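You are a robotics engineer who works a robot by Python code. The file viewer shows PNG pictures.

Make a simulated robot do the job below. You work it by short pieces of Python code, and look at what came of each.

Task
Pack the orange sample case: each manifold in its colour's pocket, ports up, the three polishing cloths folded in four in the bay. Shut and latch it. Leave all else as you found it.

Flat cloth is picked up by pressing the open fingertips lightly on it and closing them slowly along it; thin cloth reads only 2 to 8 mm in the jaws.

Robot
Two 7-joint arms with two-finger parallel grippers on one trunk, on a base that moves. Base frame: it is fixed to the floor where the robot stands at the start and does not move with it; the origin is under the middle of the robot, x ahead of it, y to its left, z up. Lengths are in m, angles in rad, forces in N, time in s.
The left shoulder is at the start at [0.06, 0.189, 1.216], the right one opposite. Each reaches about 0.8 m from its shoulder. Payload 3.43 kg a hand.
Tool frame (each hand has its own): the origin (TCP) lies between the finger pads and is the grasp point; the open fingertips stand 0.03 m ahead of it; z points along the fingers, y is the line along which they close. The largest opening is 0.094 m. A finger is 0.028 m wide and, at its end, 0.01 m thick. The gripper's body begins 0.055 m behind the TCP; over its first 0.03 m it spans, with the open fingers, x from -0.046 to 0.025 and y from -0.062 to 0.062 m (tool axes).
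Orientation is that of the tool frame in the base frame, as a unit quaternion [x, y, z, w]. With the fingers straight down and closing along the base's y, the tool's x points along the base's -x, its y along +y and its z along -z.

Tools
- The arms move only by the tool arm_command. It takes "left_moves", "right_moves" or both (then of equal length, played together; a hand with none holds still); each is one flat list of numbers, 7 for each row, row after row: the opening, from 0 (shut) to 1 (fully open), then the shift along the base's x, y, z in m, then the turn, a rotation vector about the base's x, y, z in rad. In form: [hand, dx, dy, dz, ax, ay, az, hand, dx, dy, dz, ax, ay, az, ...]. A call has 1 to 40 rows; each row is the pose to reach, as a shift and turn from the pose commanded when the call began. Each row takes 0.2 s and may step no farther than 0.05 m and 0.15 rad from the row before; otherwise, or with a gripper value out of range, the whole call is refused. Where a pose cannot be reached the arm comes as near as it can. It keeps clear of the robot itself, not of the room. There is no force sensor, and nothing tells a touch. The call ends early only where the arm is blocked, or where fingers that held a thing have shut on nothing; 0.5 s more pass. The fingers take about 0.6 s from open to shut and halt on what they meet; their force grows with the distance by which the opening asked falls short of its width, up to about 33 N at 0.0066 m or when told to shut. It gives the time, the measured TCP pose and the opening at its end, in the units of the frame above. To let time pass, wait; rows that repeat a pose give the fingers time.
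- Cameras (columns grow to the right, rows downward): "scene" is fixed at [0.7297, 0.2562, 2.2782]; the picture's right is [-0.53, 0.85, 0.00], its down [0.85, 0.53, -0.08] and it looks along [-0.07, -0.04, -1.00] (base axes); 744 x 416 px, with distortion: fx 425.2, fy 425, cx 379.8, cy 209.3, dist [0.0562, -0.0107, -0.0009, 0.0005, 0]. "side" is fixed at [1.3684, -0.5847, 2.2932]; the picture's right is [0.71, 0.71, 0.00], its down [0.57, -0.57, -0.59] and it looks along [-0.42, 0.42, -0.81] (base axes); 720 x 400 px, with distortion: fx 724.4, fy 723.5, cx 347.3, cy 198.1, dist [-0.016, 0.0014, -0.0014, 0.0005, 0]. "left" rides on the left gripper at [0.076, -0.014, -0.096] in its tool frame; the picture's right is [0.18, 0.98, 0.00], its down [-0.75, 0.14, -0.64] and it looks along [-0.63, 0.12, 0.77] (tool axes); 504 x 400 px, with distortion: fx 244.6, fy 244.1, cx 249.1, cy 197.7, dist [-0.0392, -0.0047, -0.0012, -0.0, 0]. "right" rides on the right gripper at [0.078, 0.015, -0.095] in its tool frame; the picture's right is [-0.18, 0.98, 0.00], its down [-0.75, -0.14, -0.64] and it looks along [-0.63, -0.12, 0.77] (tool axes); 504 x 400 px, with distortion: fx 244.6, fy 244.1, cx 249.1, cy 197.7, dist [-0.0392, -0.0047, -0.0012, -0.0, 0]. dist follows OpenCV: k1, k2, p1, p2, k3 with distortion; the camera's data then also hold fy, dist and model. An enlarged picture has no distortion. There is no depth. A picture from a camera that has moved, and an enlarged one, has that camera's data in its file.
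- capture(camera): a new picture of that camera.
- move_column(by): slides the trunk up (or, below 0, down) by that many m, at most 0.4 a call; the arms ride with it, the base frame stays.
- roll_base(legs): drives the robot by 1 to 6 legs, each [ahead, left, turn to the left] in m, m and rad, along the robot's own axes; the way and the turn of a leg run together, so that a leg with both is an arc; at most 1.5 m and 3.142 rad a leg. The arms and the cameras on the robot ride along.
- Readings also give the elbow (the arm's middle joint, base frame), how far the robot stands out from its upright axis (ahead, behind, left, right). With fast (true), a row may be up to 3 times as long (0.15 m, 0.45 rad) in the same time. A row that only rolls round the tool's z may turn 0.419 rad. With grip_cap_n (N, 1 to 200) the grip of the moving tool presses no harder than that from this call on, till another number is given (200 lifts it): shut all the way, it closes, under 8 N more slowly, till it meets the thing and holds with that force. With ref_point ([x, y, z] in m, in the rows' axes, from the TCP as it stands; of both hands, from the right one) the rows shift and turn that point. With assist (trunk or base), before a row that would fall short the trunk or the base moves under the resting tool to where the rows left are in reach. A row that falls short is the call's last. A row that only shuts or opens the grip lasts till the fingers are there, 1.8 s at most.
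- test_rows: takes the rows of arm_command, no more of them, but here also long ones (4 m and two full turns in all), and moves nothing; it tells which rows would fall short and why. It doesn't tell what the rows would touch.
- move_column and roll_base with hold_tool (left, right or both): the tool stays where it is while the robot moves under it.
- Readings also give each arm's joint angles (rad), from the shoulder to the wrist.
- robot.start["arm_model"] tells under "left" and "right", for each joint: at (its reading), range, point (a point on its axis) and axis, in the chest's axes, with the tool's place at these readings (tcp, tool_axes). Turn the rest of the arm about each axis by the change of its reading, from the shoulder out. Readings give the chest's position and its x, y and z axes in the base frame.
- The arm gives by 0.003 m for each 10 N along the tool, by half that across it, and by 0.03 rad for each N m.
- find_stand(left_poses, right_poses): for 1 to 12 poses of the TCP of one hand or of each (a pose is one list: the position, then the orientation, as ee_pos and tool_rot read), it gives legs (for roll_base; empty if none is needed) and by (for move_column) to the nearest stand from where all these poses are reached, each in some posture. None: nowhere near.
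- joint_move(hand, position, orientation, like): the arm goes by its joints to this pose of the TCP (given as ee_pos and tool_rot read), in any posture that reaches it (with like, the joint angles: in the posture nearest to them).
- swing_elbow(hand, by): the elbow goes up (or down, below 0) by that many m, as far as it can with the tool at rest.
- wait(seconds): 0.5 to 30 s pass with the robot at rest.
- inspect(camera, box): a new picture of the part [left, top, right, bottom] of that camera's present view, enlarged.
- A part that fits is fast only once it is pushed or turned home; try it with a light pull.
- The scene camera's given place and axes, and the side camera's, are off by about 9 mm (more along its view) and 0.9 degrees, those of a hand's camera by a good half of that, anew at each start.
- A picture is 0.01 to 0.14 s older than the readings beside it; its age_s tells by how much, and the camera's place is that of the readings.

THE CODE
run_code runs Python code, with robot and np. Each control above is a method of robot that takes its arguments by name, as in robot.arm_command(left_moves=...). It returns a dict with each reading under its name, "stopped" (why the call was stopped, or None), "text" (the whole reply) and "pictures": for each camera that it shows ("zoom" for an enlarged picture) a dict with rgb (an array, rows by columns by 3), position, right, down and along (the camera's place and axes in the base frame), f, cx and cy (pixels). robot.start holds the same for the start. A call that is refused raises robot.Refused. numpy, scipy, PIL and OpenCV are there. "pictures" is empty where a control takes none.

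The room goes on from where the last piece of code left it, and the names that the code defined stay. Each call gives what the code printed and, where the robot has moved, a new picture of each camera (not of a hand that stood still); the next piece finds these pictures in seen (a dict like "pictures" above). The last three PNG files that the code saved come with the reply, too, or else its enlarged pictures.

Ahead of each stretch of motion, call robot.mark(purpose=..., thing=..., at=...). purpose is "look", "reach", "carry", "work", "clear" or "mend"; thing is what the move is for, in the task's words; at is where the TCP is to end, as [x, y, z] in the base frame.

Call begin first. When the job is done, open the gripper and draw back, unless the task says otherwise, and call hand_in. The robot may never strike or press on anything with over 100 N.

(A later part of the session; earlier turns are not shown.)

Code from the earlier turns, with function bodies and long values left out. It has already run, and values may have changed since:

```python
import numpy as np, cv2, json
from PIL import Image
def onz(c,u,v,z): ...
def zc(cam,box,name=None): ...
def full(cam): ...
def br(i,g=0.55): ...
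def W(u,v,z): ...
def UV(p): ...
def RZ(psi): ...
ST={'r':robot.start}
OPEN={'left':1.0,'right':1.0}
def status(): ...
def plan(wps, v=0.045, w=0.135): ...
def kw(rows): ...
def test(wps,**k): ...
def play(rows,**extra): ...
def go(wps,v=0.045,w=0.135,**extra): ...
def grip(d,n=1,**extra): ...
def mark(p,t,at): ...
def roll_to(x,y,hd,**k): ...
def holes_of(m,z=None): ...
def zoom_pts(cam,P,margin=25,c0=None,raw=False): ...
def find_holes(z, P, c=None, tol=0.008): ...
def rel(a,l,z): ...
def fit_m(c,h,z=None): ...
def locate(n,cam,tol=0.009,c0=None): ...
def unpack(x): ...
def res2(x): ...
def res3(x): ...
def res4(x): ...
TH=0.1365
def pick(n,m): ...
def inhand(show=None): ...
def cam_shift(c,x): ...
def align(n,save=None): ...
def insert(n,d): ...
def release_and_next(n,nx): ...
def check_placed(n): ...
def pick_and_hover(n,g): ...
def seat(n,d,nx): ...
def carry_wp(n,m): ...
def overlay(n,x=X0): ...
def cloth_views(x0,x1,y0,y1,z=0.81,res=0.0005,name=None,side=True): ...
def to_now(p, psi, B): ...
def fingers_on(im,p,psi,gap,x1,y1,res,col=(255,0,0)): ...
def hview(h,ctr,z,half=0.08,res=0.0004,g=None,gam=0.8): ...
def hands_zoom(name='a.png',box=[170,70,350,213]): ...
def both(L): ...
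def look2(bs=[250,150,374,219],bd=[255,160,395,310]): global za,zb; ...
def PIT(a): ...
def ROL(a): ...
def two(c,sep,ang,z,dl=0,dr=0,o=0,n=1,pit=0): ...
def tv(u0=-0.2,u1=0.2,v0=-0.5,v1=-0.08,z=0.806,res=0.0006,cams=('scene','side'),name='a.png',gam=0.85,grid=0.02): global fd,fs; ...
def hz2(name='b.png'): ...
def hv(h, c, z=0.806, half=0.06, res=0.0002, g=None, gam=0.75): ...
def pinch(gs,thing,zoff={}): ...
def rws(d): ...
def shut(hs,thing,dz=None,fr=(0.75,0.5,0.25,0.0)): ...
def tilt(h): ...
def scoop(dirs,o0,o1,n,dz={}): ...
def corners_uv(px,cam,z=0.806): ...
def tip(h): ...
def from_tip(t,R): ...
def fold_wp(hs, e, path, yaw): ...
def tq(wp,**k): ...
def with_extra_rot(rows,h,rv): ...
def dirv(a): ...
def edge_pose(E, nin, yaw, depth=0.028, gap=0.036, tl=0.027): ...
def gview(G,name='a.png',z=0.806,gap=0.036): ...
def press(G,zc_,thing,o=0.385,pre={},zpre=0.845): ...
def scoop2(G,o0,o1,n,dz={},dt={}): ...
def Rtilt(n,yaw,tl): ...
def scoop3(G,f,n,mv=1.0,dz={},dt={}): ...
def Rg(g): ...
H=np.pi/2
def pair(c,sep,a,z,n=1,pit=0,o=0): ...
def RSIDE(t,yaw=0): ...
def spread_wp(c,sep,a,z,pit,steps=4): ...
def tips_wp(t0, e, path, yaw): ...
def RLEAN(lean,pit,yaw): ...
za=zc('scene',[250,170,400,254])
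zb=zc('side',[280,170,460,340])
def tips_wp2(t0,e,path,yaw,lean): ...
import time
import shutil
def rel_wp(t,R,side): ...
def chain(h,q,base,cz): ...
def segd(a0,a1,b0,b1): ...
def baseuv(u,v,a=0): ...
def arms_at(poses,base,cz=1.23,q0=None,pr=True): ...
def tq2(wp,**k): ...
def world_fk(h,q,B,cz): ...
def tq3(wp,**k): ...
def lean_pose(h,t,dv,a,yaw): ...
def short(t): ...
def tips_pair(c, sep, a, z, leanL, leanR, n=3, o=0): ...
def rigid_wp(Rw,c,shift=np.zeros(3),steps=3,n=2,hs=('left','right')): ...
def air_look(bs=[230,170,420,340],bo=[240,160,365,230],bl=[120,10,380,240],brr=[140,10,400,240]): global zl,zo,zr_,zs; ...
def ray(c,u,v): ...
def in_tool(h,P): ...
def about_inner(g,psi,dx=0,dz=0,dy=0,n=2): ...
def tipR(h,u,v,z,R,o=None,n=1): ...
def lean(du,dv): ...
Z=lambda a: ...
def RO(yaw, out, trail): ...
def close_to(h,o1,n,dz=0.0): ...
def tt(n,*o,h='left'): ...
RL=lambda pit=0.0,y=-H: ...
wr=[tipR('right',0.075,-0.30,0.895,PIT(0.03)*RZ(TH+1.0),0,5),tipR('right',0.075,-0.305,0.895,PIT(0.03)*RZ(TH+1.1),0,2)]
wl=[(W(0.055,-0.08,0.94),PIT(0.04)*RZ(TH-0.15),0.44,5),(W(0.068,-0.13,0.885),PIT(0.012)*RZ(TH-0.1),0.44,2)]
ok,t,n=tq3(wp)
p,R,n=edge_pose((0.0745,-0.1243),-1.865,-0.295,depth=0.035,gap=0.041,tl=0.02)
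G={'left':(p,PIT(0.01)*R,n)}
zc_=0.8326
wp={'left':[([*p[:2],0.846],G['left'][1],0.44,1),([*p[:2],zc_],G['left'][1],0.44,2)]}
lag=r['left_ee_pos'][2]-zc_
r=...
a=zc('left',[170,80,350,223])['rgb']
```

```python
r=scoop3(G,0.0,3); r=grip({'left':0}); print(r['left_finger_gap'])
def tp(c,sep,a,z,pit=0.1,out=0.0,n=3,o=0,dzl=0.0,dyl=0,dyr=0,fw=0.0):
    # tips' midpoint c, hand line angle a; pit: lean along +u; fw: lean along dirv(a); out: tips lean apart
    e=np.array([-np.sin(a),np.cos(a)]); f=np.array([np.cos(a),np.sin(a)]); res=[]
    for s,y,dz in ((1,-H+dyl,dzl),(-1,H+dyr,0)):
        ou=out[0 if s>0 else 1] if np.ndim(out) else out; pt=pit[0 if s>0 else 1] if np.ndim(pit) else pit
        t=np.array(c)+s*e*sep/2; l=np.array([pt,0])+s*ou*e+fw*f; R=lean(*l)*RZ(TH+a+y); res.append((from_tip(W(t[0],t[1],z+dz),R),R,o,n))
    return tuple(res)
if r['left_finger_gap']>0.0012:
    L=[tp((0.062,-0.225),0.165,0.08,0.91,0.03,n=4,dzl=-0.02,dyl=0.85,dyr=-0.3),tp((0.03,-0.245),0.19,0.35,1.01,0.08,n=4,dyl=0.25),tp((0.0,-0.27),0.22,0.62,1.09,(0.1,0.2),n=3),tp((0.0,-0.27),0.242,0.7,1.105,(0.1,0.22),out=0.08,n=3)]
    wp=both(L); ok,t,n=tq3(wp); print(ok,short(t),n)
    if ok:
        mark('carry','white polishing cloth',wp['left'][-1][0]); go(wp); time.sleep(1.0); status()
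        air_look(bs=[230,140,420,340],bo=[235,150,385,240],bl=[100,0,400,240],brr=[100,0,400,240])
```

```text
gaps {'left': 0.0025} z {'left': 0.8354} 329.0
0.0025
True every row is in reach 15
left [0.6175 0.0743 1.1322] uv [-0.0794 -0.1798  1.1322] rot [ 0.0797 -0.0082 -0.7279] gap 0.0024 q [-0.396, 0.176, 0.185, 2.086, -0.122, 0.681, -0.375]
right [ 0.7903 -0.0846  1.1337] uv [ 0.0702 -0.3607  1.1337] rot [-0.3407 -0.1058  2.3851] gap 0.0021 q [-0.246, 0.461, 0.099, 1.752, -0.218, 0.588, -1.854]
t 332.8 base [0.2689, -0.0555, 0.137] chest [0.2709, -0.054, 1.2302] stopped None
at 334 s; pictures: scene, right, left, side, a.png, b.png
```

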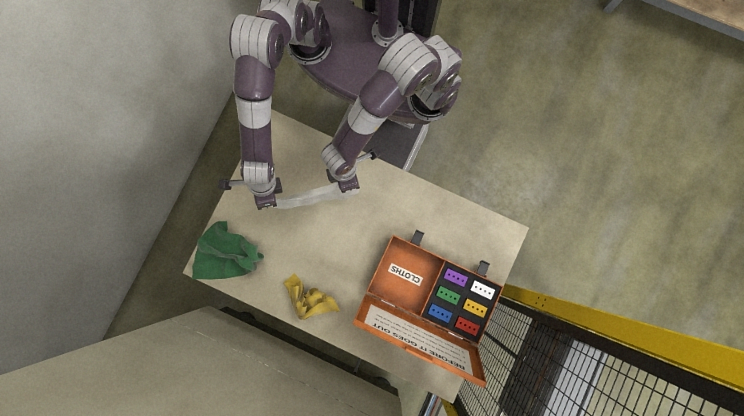

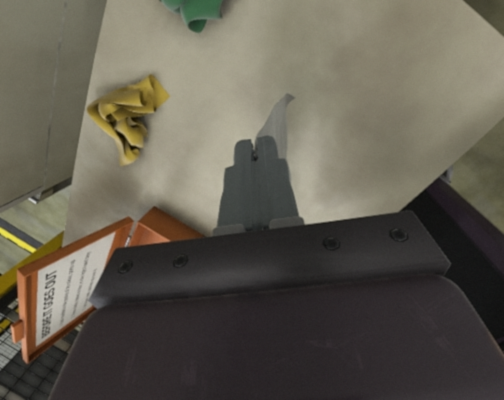

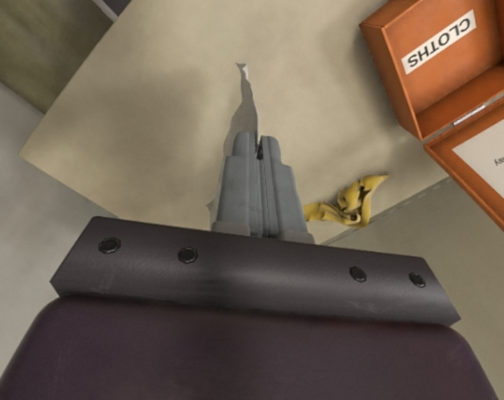

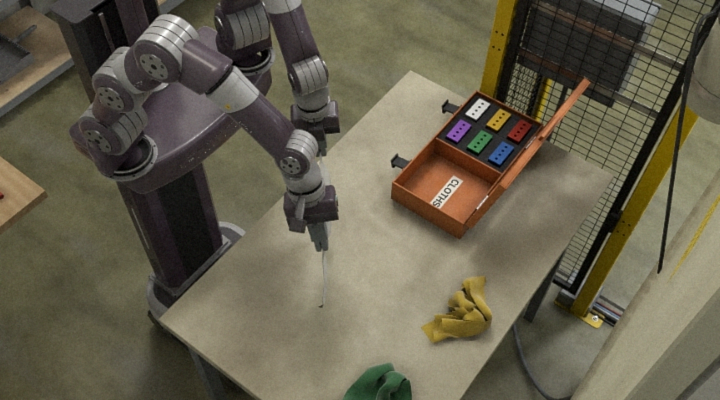

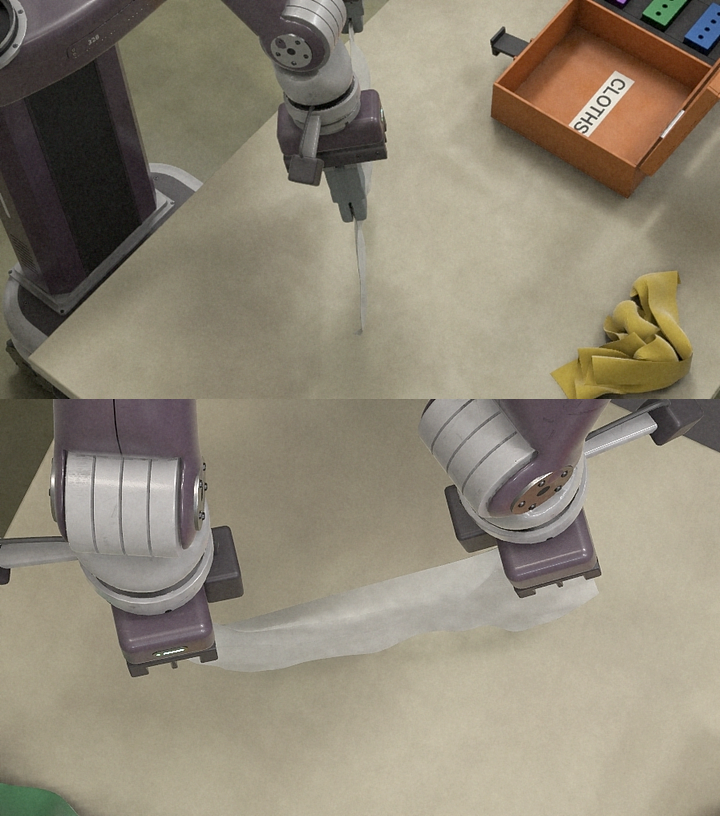

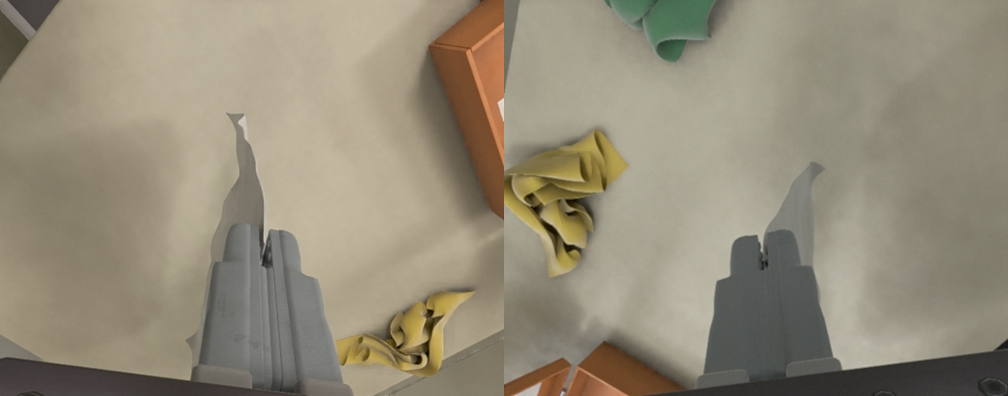

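```python
A1=0.72; CC=np.array([0.015,-0.275]); f1=np.array([np.cos(A1),np.sin(A1)]); TZ=0.804
def fp(s,h,pit,n,out=0.08,sep=0.243,o=0,fw=0.0): return tp(CC+s*f1,sep,A1,TZ+h,pit,out=out,n=n,o=o,fw=fw)
L=[fp(0.085,0.275,(0.12,0.32),3),fp(0.06,0.243,(0.1,0.3),2),fp(0.0,0.192,(0.06,0.22),3),fp(-0.085,0.125,(0.0,0.12),4)]
wp=both(L); ok,t,n=tq3(wp); print(ok,short(t),n)
if ok:
    mark('work','white polishing cloth',wp['left'][-1][0]); go(wp); status()
    look2([220,130,390,250],[240,190,420,350]); shutil.copy('a.png','b.png')
    tv(-0.2,0.3,-0.55,-0.02,res=0.0008)
```

```text
True every row is in reach 13
left [0.5777 0.0059 0.9589] uv [-0.1281 -0.2421  0.9589] rot [ 0.0245  0.0736 -0.7198] gap 0.0024 q [-0.607, 0.583, 0.412, 1.974, -0.07, 0.246, -0.182]
right [ 0.7546 -0.1498  0.9581] uv [ 0.0259 -0.4205  0.9581] rot [-0.2361 -0.0389  2.4208] gap 0.0021 q [-0.108, 0.684, 0.363, 1.775, -0.489, 0.168, -1.709]
t 338.5 base [0.2689, -0.0555, 0.137] chest [0.271, -0.0544, 1.2346] stopped None
at 339 s; pictures: scene, right, left, side, b.png, a.png
```

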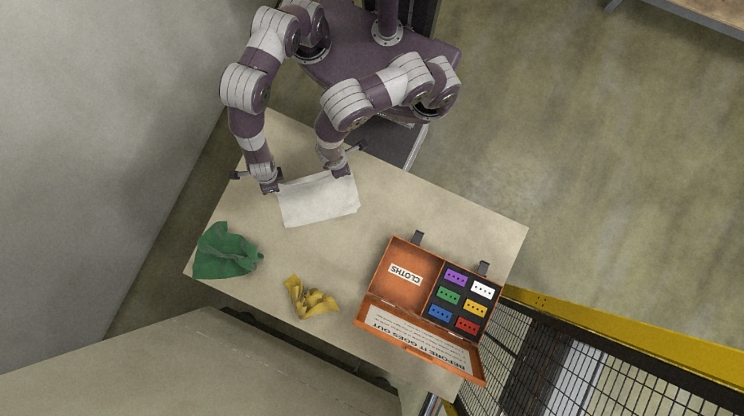

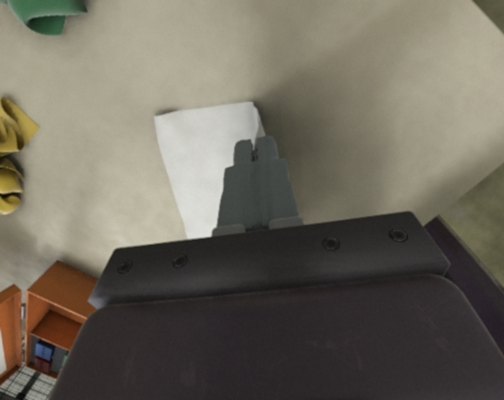

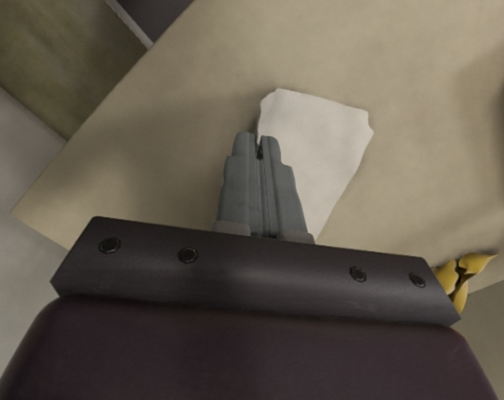

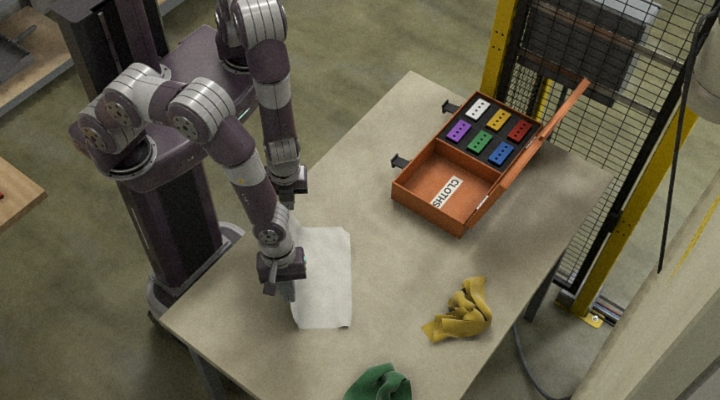

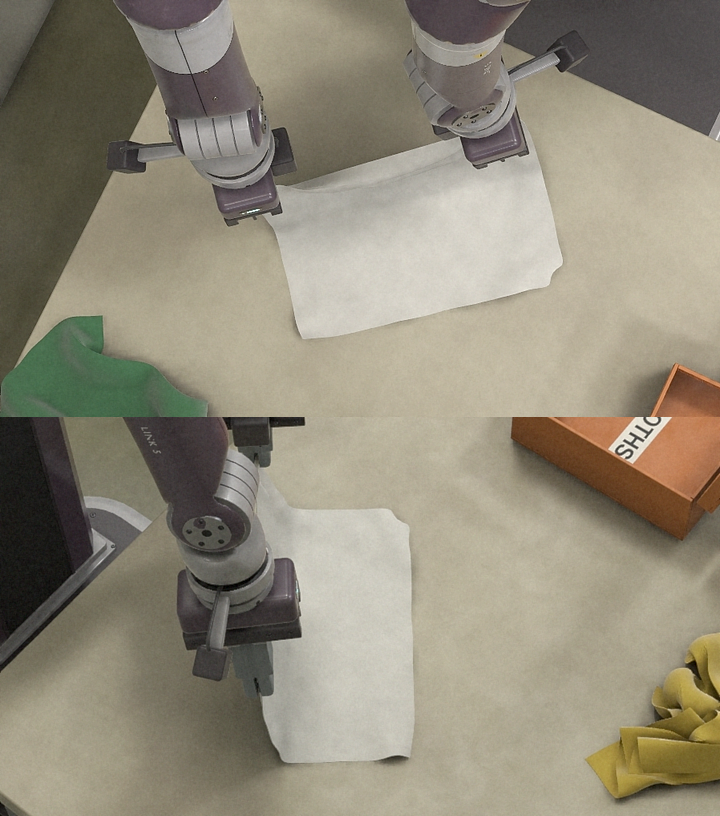

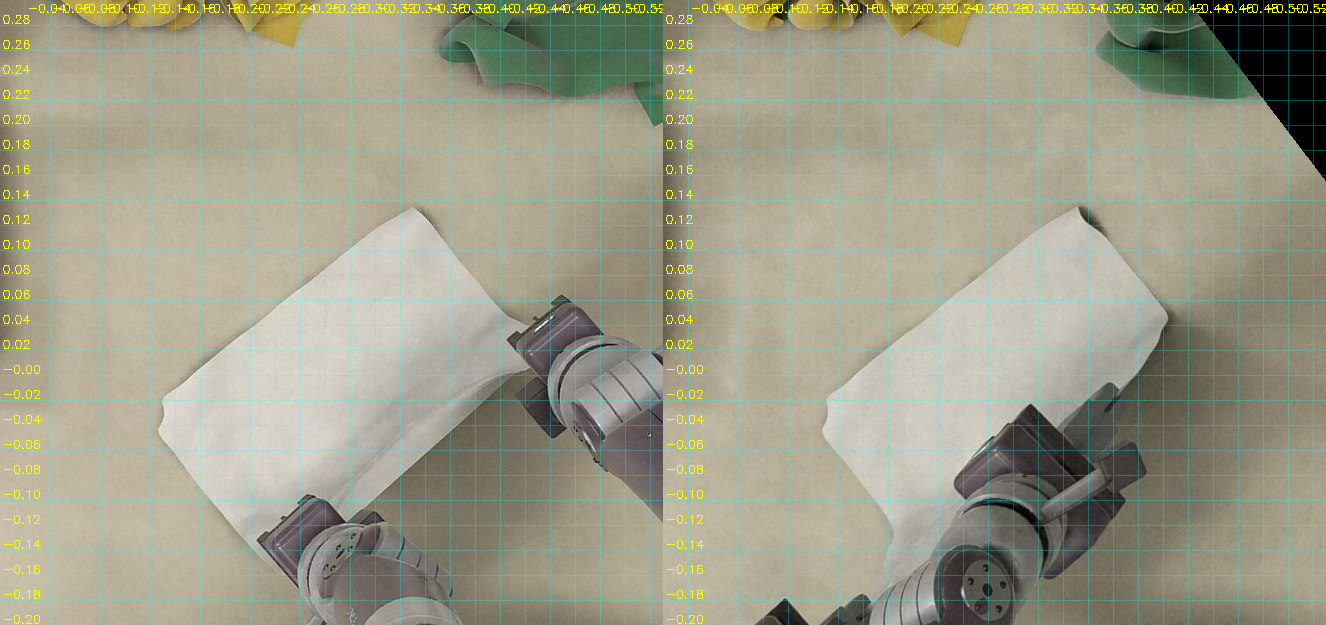

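```python
def fp2(s,h,pit,n,da=0.0,out=0.08,sep=0.245,o=0): return tp(CC+s*f1+np.array([-f1[1],f1[0]])*-0.002,sep,A1+da,TZ+h,pit,out=out,n=n,o=o)
L=[fp2(-0.06,0.108,(0.0,0.13),2,-0.01),fp2(-0.02,0.068,(0.0,0.14),2,-0.03),fp2(0.012,0.033,(0.0,0.14),2,-0.045),fp2(0.025,0.016,(0.0,0.12),2,-0.05)]
wp=both(L); ok,t,n=tq3(wp); print(ok,short(t),n)
if ok:
    mark('work','white polishing cloth',wp['left'][-1][0]); go(wp); status()
    hands_zoom('c.png',[90,30,430,300]); look2([220,130,390,250],[240,190,420,350])
```

```text
True every row is in reach 8
left [0.6558 0.0935 0.8502] uv [-0.0388 -0.166   0.8502] rot [ 0.0348  0.0738 -0.7602] gap 0.0024 q [-0.302, 0.976, 0.41, 1.613, -0.241, 0.208, -0.36]
right [ 0.8246 -0.0719  0.8496] uv [ 0.1059 -0.3528  0.8496] rot [-0.2257 -0.0385  2.3701] gap 0.0021 q [-0.234, 1.216, 0.211, 1.244, -0.305, 0.333, -1.724]
t 340.6 base [0.2689, -0.0555, 0.137] chest [0.272, -0.0536, 1.2346] stopped None
at 341 s; pictures: scene, right, left, side, c.png, a.png
```

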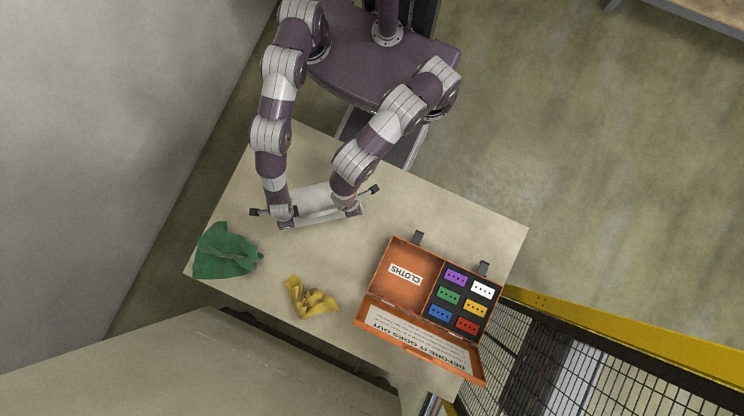

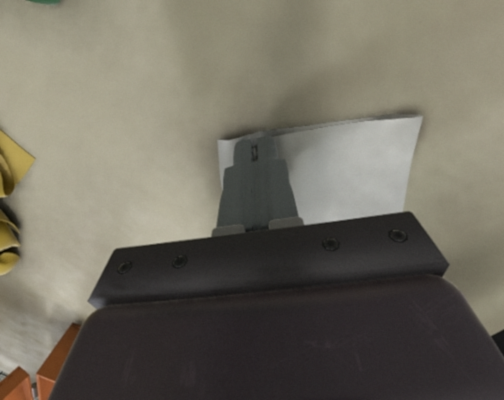

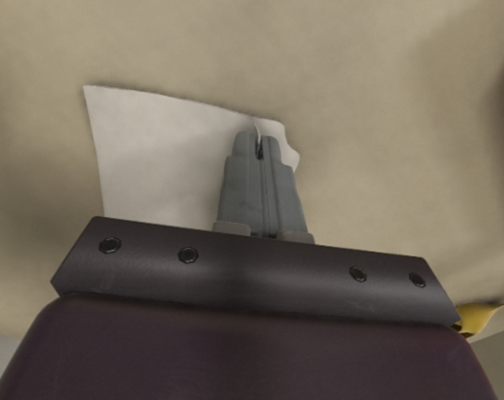

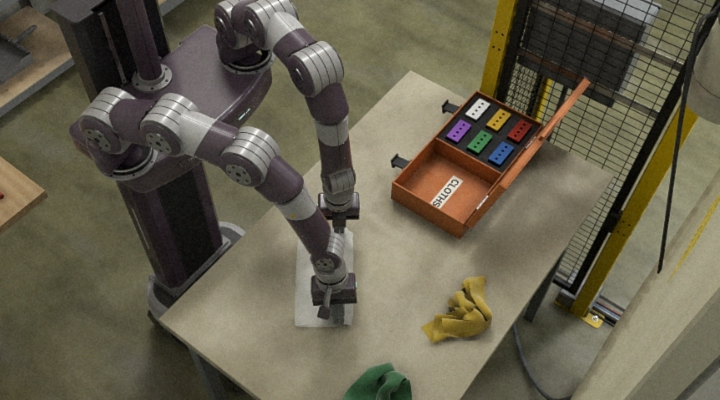

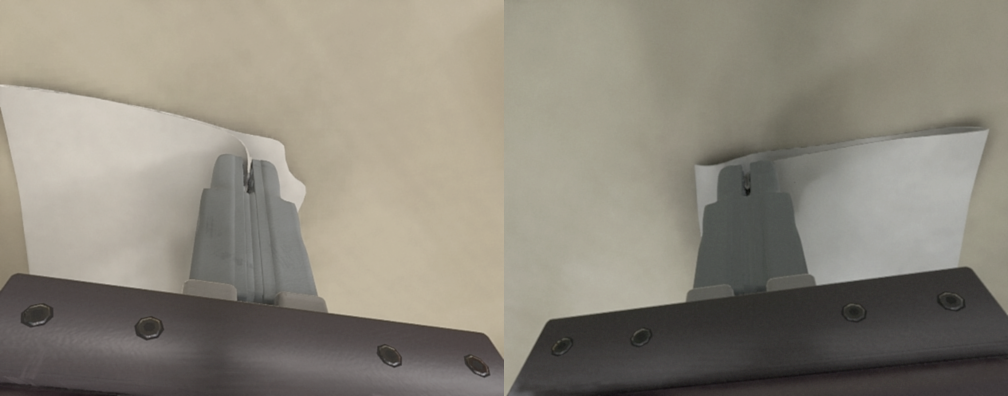

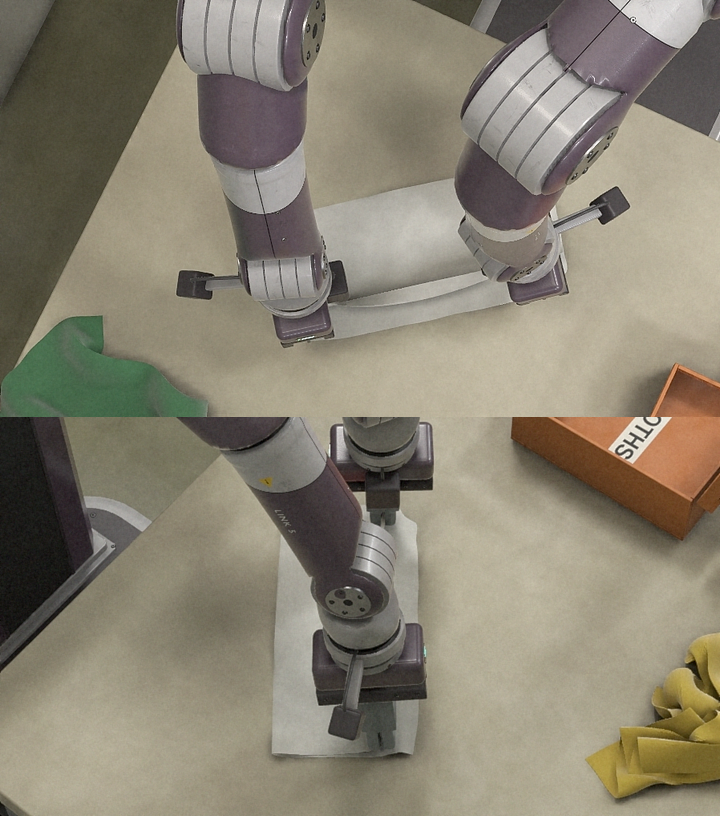

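```python
def fp3(s,h,fw,n,o=0,sep=0.248,pit=(0.0,0.06)): return tp(CC+s*f1+np.array([-f1[1],f1[0]])*-0.002,sep,A1-0.05,TZ+h,pit,out=0.06,n=n,o=o,fw=fw)
L=[fp3(0.028,0.016,-0.55,5)]
wp=both(L); ok,t,n=tq3(wp); print(ok,short(t),n)
if ok:
    mark('work','white polishing cloth',wp['left'][-1][0]); go(wp); status()
    hands_zoom('c.png',[90,30,430,300]); look2([260,170,380,238],[260,210,400,340])
```

```text
False right hand would fall short: row 4, 5 (row 4: joint 6 at its end (1 is at the shoulder); short by 0.006 m and 0.157 rad 5
at 341 s; pictures: scene, side
```

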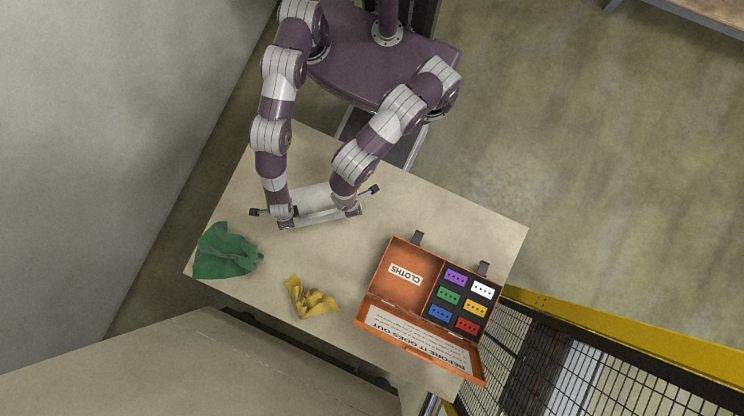

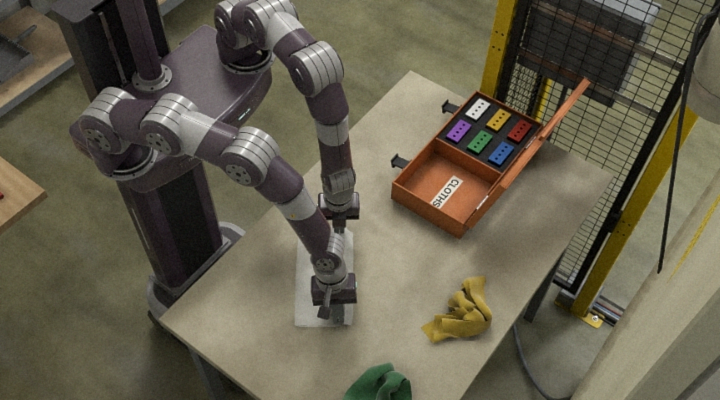

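```python
def fp4(s,h,fwl,fwr,n,o=0):
    a=fp3(s,h,fwl,n,o); b=fp3(s,h,fwr,n,o,pit=(0,0.1)); return a[0],b[1]
L=[fp4(0.028,0.016,-0.55,-0.36,4),fp4(0.042,0.013,-0.55,-0.36,3,0.3),fp4(0.06,0.016,-0.5,-0.3,2,0.34),fp4(0.07,0.06,-0.3,-0.12,2,0.45)]
wp=both(L); ok,t,n=tq3(wp); print(ok,short(t),n)
if ok:
    mark('work','white polishing cloth',wp['left'][0][0]); go(wp); status()
    hands_zoom('c.png',[60,30,460,300]); look2([255,170,385,243],[260,210,400,340])
```

```text
False right hand would fall short: row 6, 7, 8, 9, 10, 11, 12, 13 (row 6: joint 6 at its end (1 is at the shoulder); short by 0.004 m and 0.052 rad 14
at 341 s; pictures: scene, side
```

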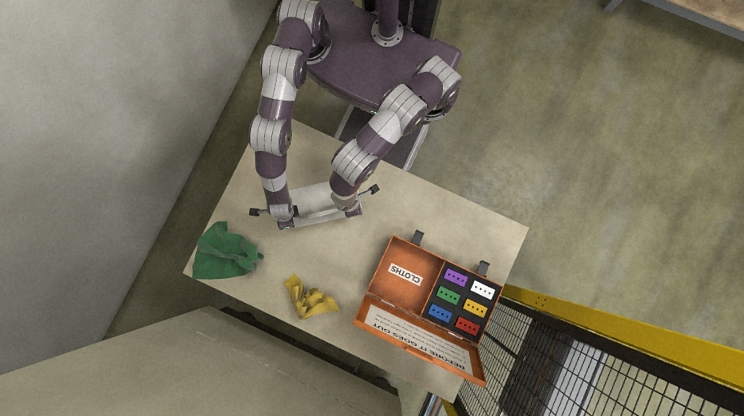

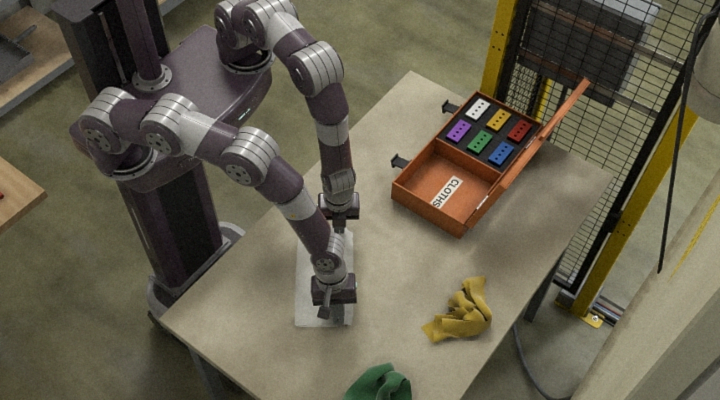

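```python
L=[fp4(0.028,0.016,-0.5,-0.3,4),fp4(0.042,0.016,-0.35,-0.2,3,0.3),fp4(0.06,0.016,-0.2,-0.1,2,0.34),fp4(0.068,0.06,0.0,0.05,2,0.45)]
wp=both(L); ok,t,n=tq3(wp); print(ok,short(t),n)
if ok:
    mark('work','white polishing cloth',wp['left'][0][0]); go(wp); status()
    hands_zoom('c.png',[60,30,460,300]); look2([255,170,385,243],[260,210,400,340])
```

```text
True every row is in reach 14
left [0.6794 0.1283 0.8941] uv [-0.0107 -0.1347  0.8941] rot [ 0.0205  0.0554 -0.7667] gap 0.0418 q [-0.194, 0.895, 0.332, 1.674, -0.133, 0.288, -0.581]
right [ 0.8541 -0.0441  0.8934] uv [ 0.1389 -0.3293  0.8934] rot [-0.21   -0.0845  2.3666] gap 0.0423 q [-0.251, 1.342, -0.162, 1.353, -0.155, 0.449, -1.852]
t 344.5 base [0.2689, -0.0555, 0.137] chest [0.2718, -0.0534, 1.2337] stopped None
at 345 s; pictures: scene, right, left, side, c.png, a.png
```

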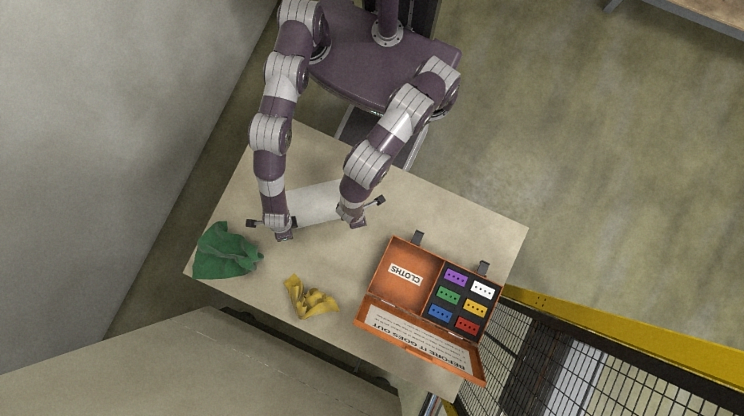

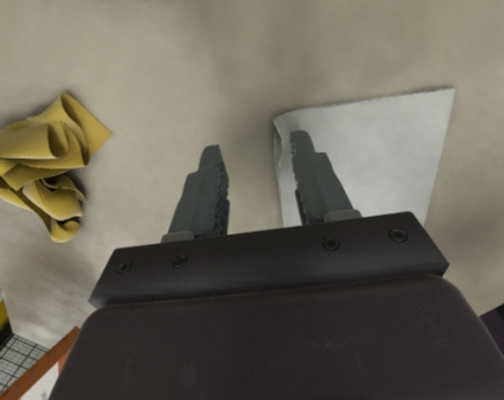

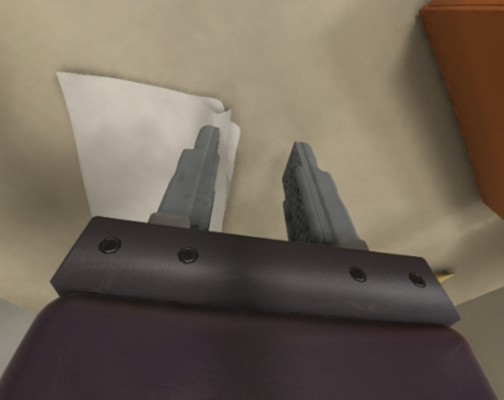

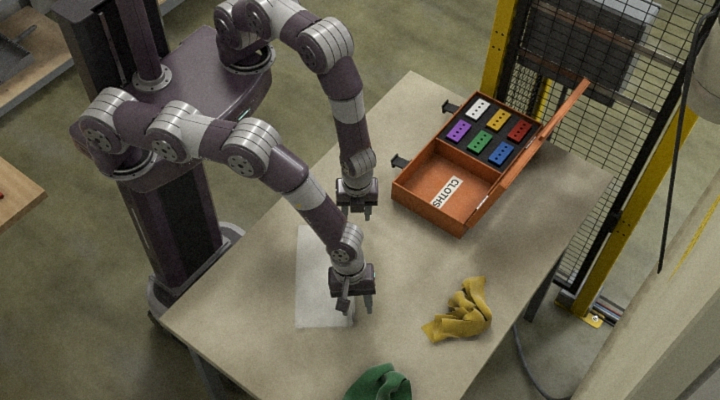

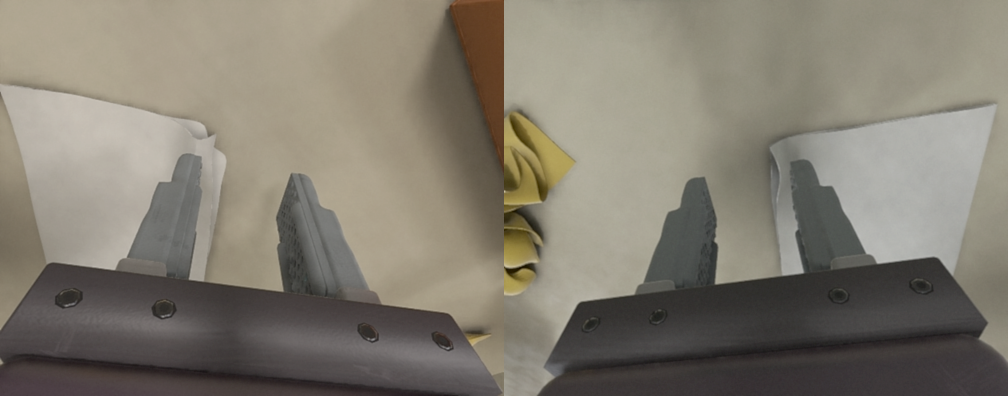

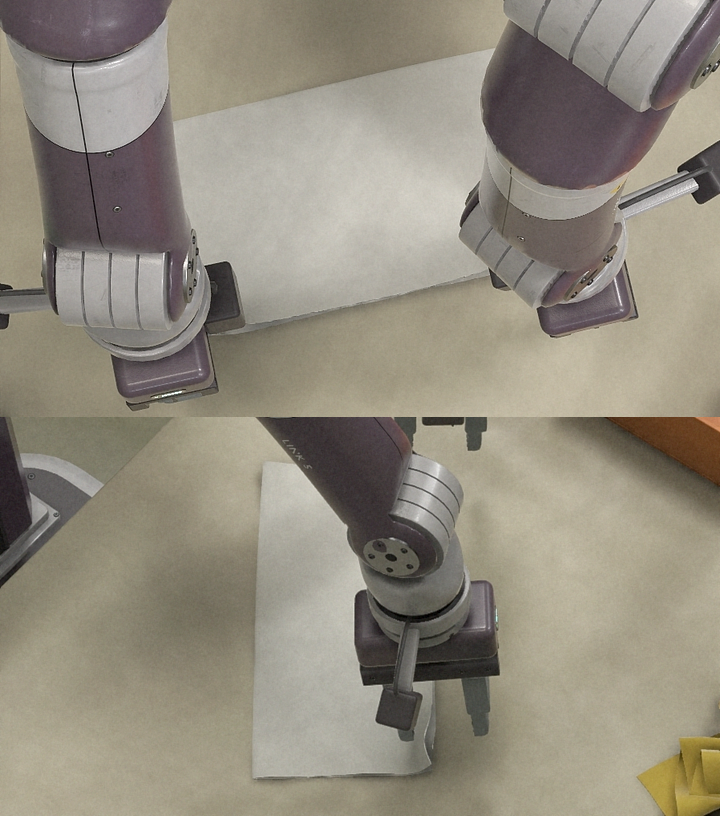

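```python
cl=full('left'); cr=full('right')
P={}
P['LF']=UV(onz(cl,56,72,0.807)); P['LO']=UV(onz(cl,232,108,0.807)); P['RF']=UV(onz(cr,455,88,0.807)); P['RO']=UV(onz(cr,273,120,0.807))
P['LFs']=UV(onz(zb,263,462-417,0.807)); P['RFs']=UV(onz(zb,252,777-417,0.807)); P['ROs']=UV(onz(zb,432,768-417,0.807))
for n_,px in (('fold a',(175,120)),('fold m',(340,82)),('fold b',(492,49)),('open a',(245,326)),('open m',(370,301)),('open b',(488,272))): P[n_]=UV(onz(za,*px,0.807))
for k,v in P.items(): print(k,np.round(v[:2],4),'s %.4f t %.4f'%((v[:2]-CC)@f1,(v[:2]-CC)@np.array([-f1[1],f1[0]])))
```

```text
LF [-0.1286 -0.2123] s -0.0666 t 0.1418
LO [-0.0311 -0.1364] s 0.0568 t 0.1346
RF [ 0.0491 -0.4237] s -0.0724 t -0.1342
RO [ 0.145  -0.3416] s 0.0538 t -0.1358
LFs [-0.1348 -0.2074] s -0.0681 t 0.1496
RFs [ 0.0378 -0.4286] s -0.0841 t -0.1305
ROs [ 0.139  -0.3422] s 0.0489 t -0.1323
fold a [ 0.0192 -0.4059] s -0.0831 t -0.1012
fold m [-0.0452 -0.3242] s -0.0776 t 0.0027
fold b [-0.1035 -0.2481] s -0.0714 t 0.0983
open a [ 0.1149 -0.311 ] s 0.0514 t -0.0930
open m [ 0.0687 -0.2485] s 0.0579 t -0.0155
open b [ 0.022  -0.1908] s 0.0608 t 0.0587
at 345 s; pictures: none, as the robot has not moved
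```

```python
g1=np.array([-f1[1],f1[0]]); C2=CC-0.0095*f1+0.0045*g1; A2=0.667-H; o=0.06/0.094
L=[tp(CC+0.02*f1,0.19,0.67-0.6,0.88,0.02,n=4,o=0.55),tp(C2,0.118,A2+0.12,0.86,0.011,n=6,o=o),tp(C2,0.109,A2,0.818,0.011,n=2,o=o)]
wp=both(L); ok,t,n=tq3(wp); print(ok,short(t),n); arms_at({'left':L[-1][0][:2],'right':L[-1][1][:2]},ST['r']['robot x, y, heading'])
if ok:
    mark('reach','white polishing cloth',wp['left'][-1][0]); r=go(wp); status(); print({h:tilt(h) for h in wp})
    if not r['stopped']:
        ZC={'left':0.8335,'right':0.832}
        r=go({h:[([*wp[h][-1][0][:2],ZC[h]],wp[h][-1][1],None,2)] for h in wp}); print({h:round(r[h+'_ee_pos'][2]-ZC[h],4) for h in wp},{h:tilt(h) for h in wp},r['stopped'])
    hands_zoom('c.png',[60,30,460,300]); look2([255,170,385,243],[260,210,400,340])
```

```text
True every row is in reach 14
   left [-0.38  1.21  0.19  1.28 -0.01  0.45 -2.09] err 0.0000 elbow [-0.096 -0.188  1.28 ]
   right [-0.38  1.14  0.09  1.8  -0.04  0.1  -0.24] err 0.0000 elbow [-0.101 -0.336  1.318]
   elbow dist 0.153 forearm dist 0.105
left [0.753  0.0274 0.8471] uv [ 0.0485 -0.2447  0.8471] rot [ 0.0152  0.0025 -2.336 ] gap 0.0598 q [-0.391, 1.204, 0.206, 1.279, -0.024, 0.44, -2.059]
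right [ 0.676  -0.0502  0.8481] uv [-0.0384 -0.3111  0.8481] rot [-0.0082 -0.0123  0.8082] gap 0.0592 q [-0.387, 1.126, 0.119, 1.799, -0.129, 0.084, -0.155]
t 347.8 base [0.269, -0.0555, 0.137] chest [0.2721, -0.0536, 1.2337] stopped None
{'left': array([0.011 , 0.0051]), 'right': array([ 0.0137, -0.0045])}
{'left': 0.003, 'right': 0.0021} {'left': array([ 0.017 , -0.0016]), 'right': array([0.0111, 0.0051])} None
at 349 s; pictures: scene, right, left, side, c.png, a.png
```

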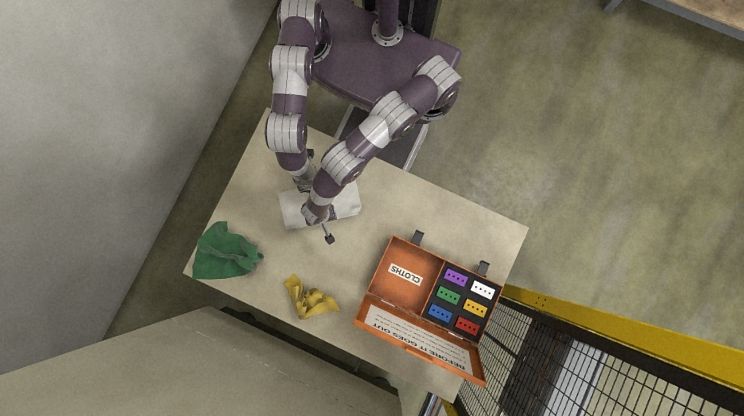

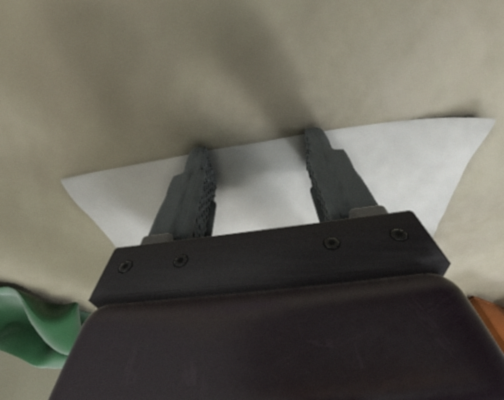

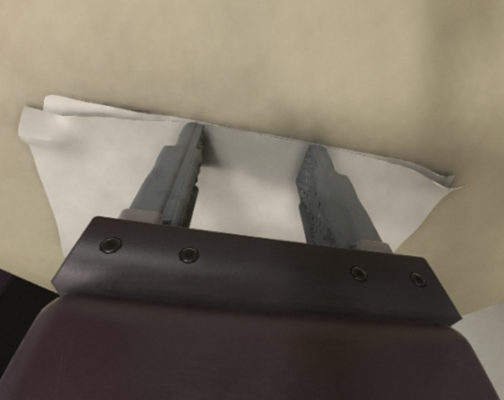

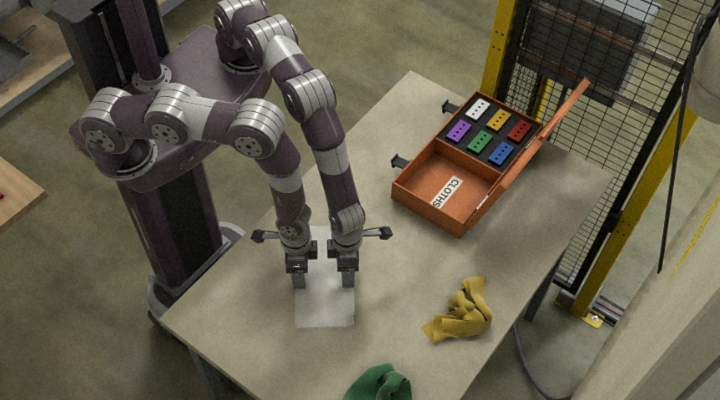

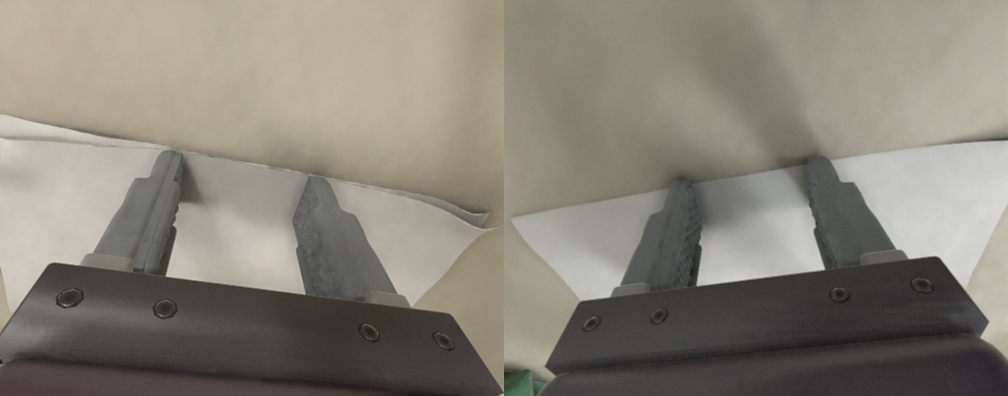

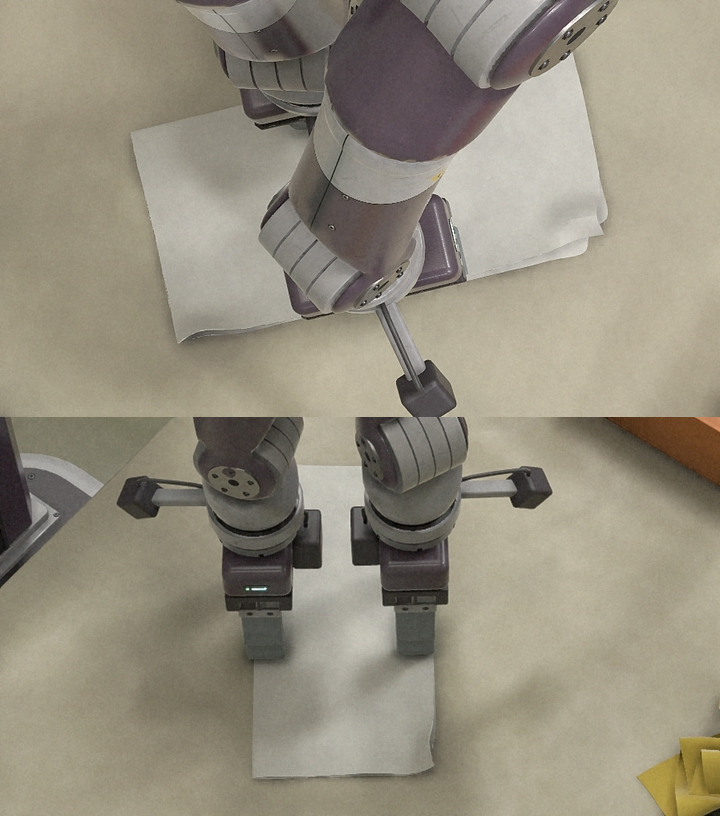

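```python
def close2(o1,n,hs=('left','right')):
    r=play({h:np.array([[OPEN[h]+(o1-OPEN[h])*k/n,0,0,0,0,0,0] for k in range(1,n+1)]) for h in hs}); print({h:(r[h+'_finger_gap'],r[h+'_ee_pos'][2]) for h in hs},r['stopped']); return r
close2(0.3,5)
hands_zoom('c.png',[60,30,460,300]); look2([255,170,385,243],[260,210,400,340])
```

```text
{'left': (0.0262, 0.8364), 'right': (0.026, 0.834)} None
at 351 s; pictures: scene, right, left, side, c.png, a.png
```

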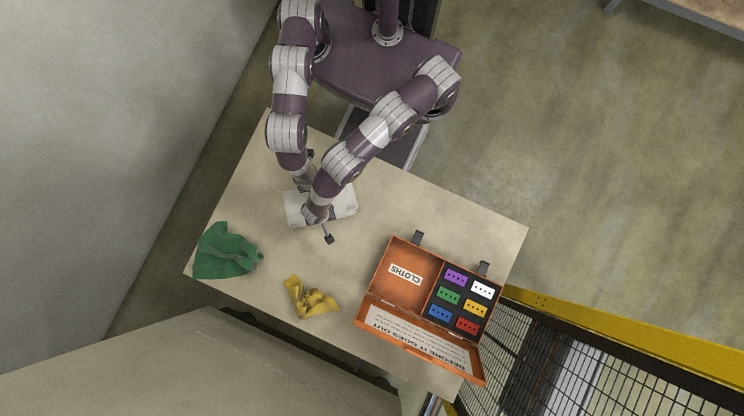

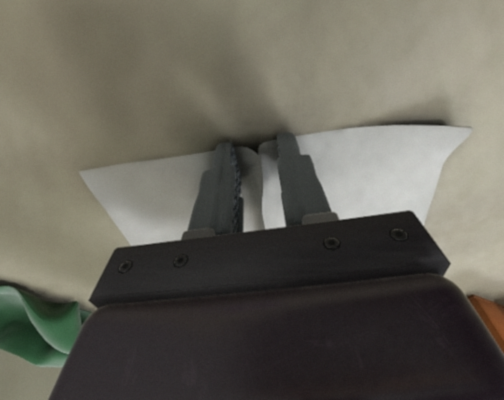

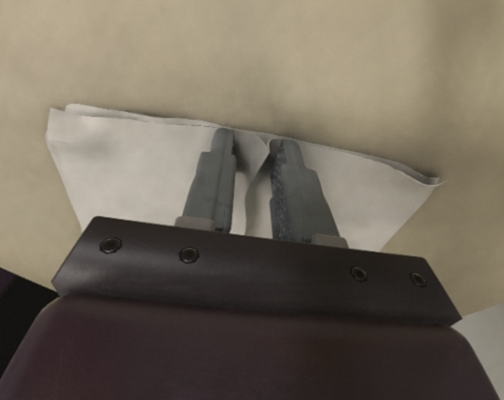

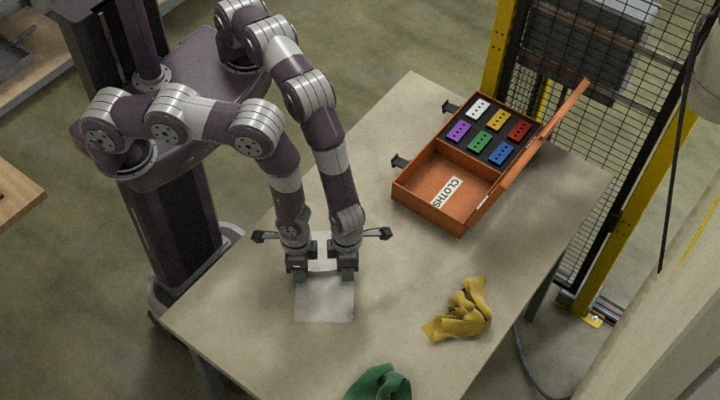

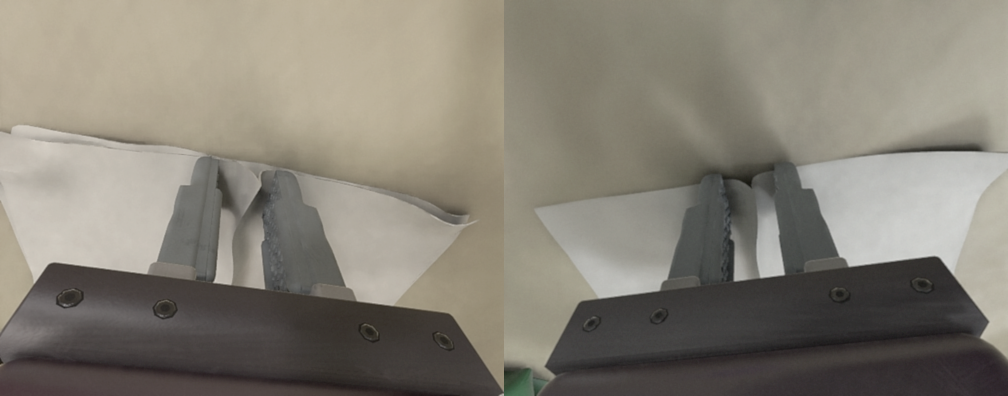

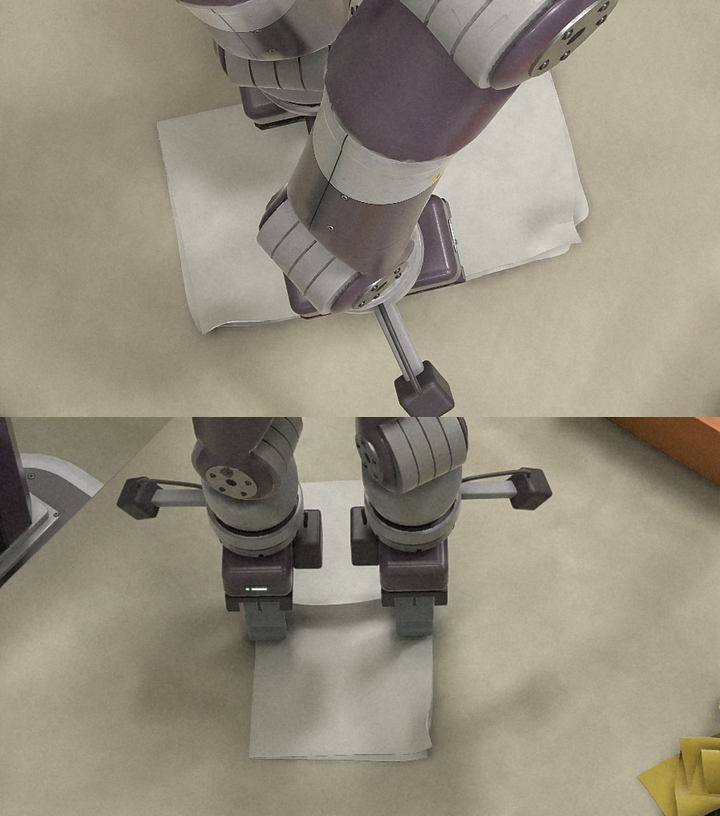

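```python
r=close2(0.0,4); r=grip({'left':0,'right':0}); print(r['left_finger_gap'],r['right_finger_gap'])
if min(r['left_finger_gap'],r['right_finger_gap'])>0.0015:
    L=[tp(C2,0.109,A2,0.87,0.011,n=3),tp(C2+[0.01,0.01],0.11,A2+0.15,0.945,0.02,n=3),tp((0.03,-0.23),0.11,A2*0.4,1.0,0.05,n=3),tp((0.04,-0.17),0.11,0,1.01,(0.08,0.1),n=3)]
    wp=both(L); ok,t,n=tq3(wp); print(ok,short(t),n)
    if ok:
        mark('carry','white polishing cloth',wp['left'][-1][0]); go(wp); time.sleep(0.7); status()
air_look(bs=[280,170,420,300],bo=[265,170,395,243],bl=[100,0,400,240],brr=[100,0,400,240])
```

```text
{'left': (0.0021, 0.8364), 'right': (0.0025, 0.834)} None
0.0021 0.0025
True every row is in reach 12
left [0.7259 0.1552 1.0371] uv [ 0.039  -0.1144  1.0371] rot [ 0.0633 -0.0502 -1.437 ] gap 0.0021 q [-0.112, 0.583, 0.241, 1.733, -0.024, 0.51, -1.443]
right [0.7386 0.0459 1.0377] uv [ 0.0367 -0.2244  1.0377] rot [-0.0771 -0.0816  1.7095] gap 0.0025 q [-0.515, 0.85, -0.079, 1.674, -0.091, 0.609, -0.99]
t 356.8 base [0.2689, -0.0555, 0.137] chest [0.2714, -0.0531, 1.2336] stopped None
at 357 s; pictures: scene, right, left, side, a.png, b.png
```

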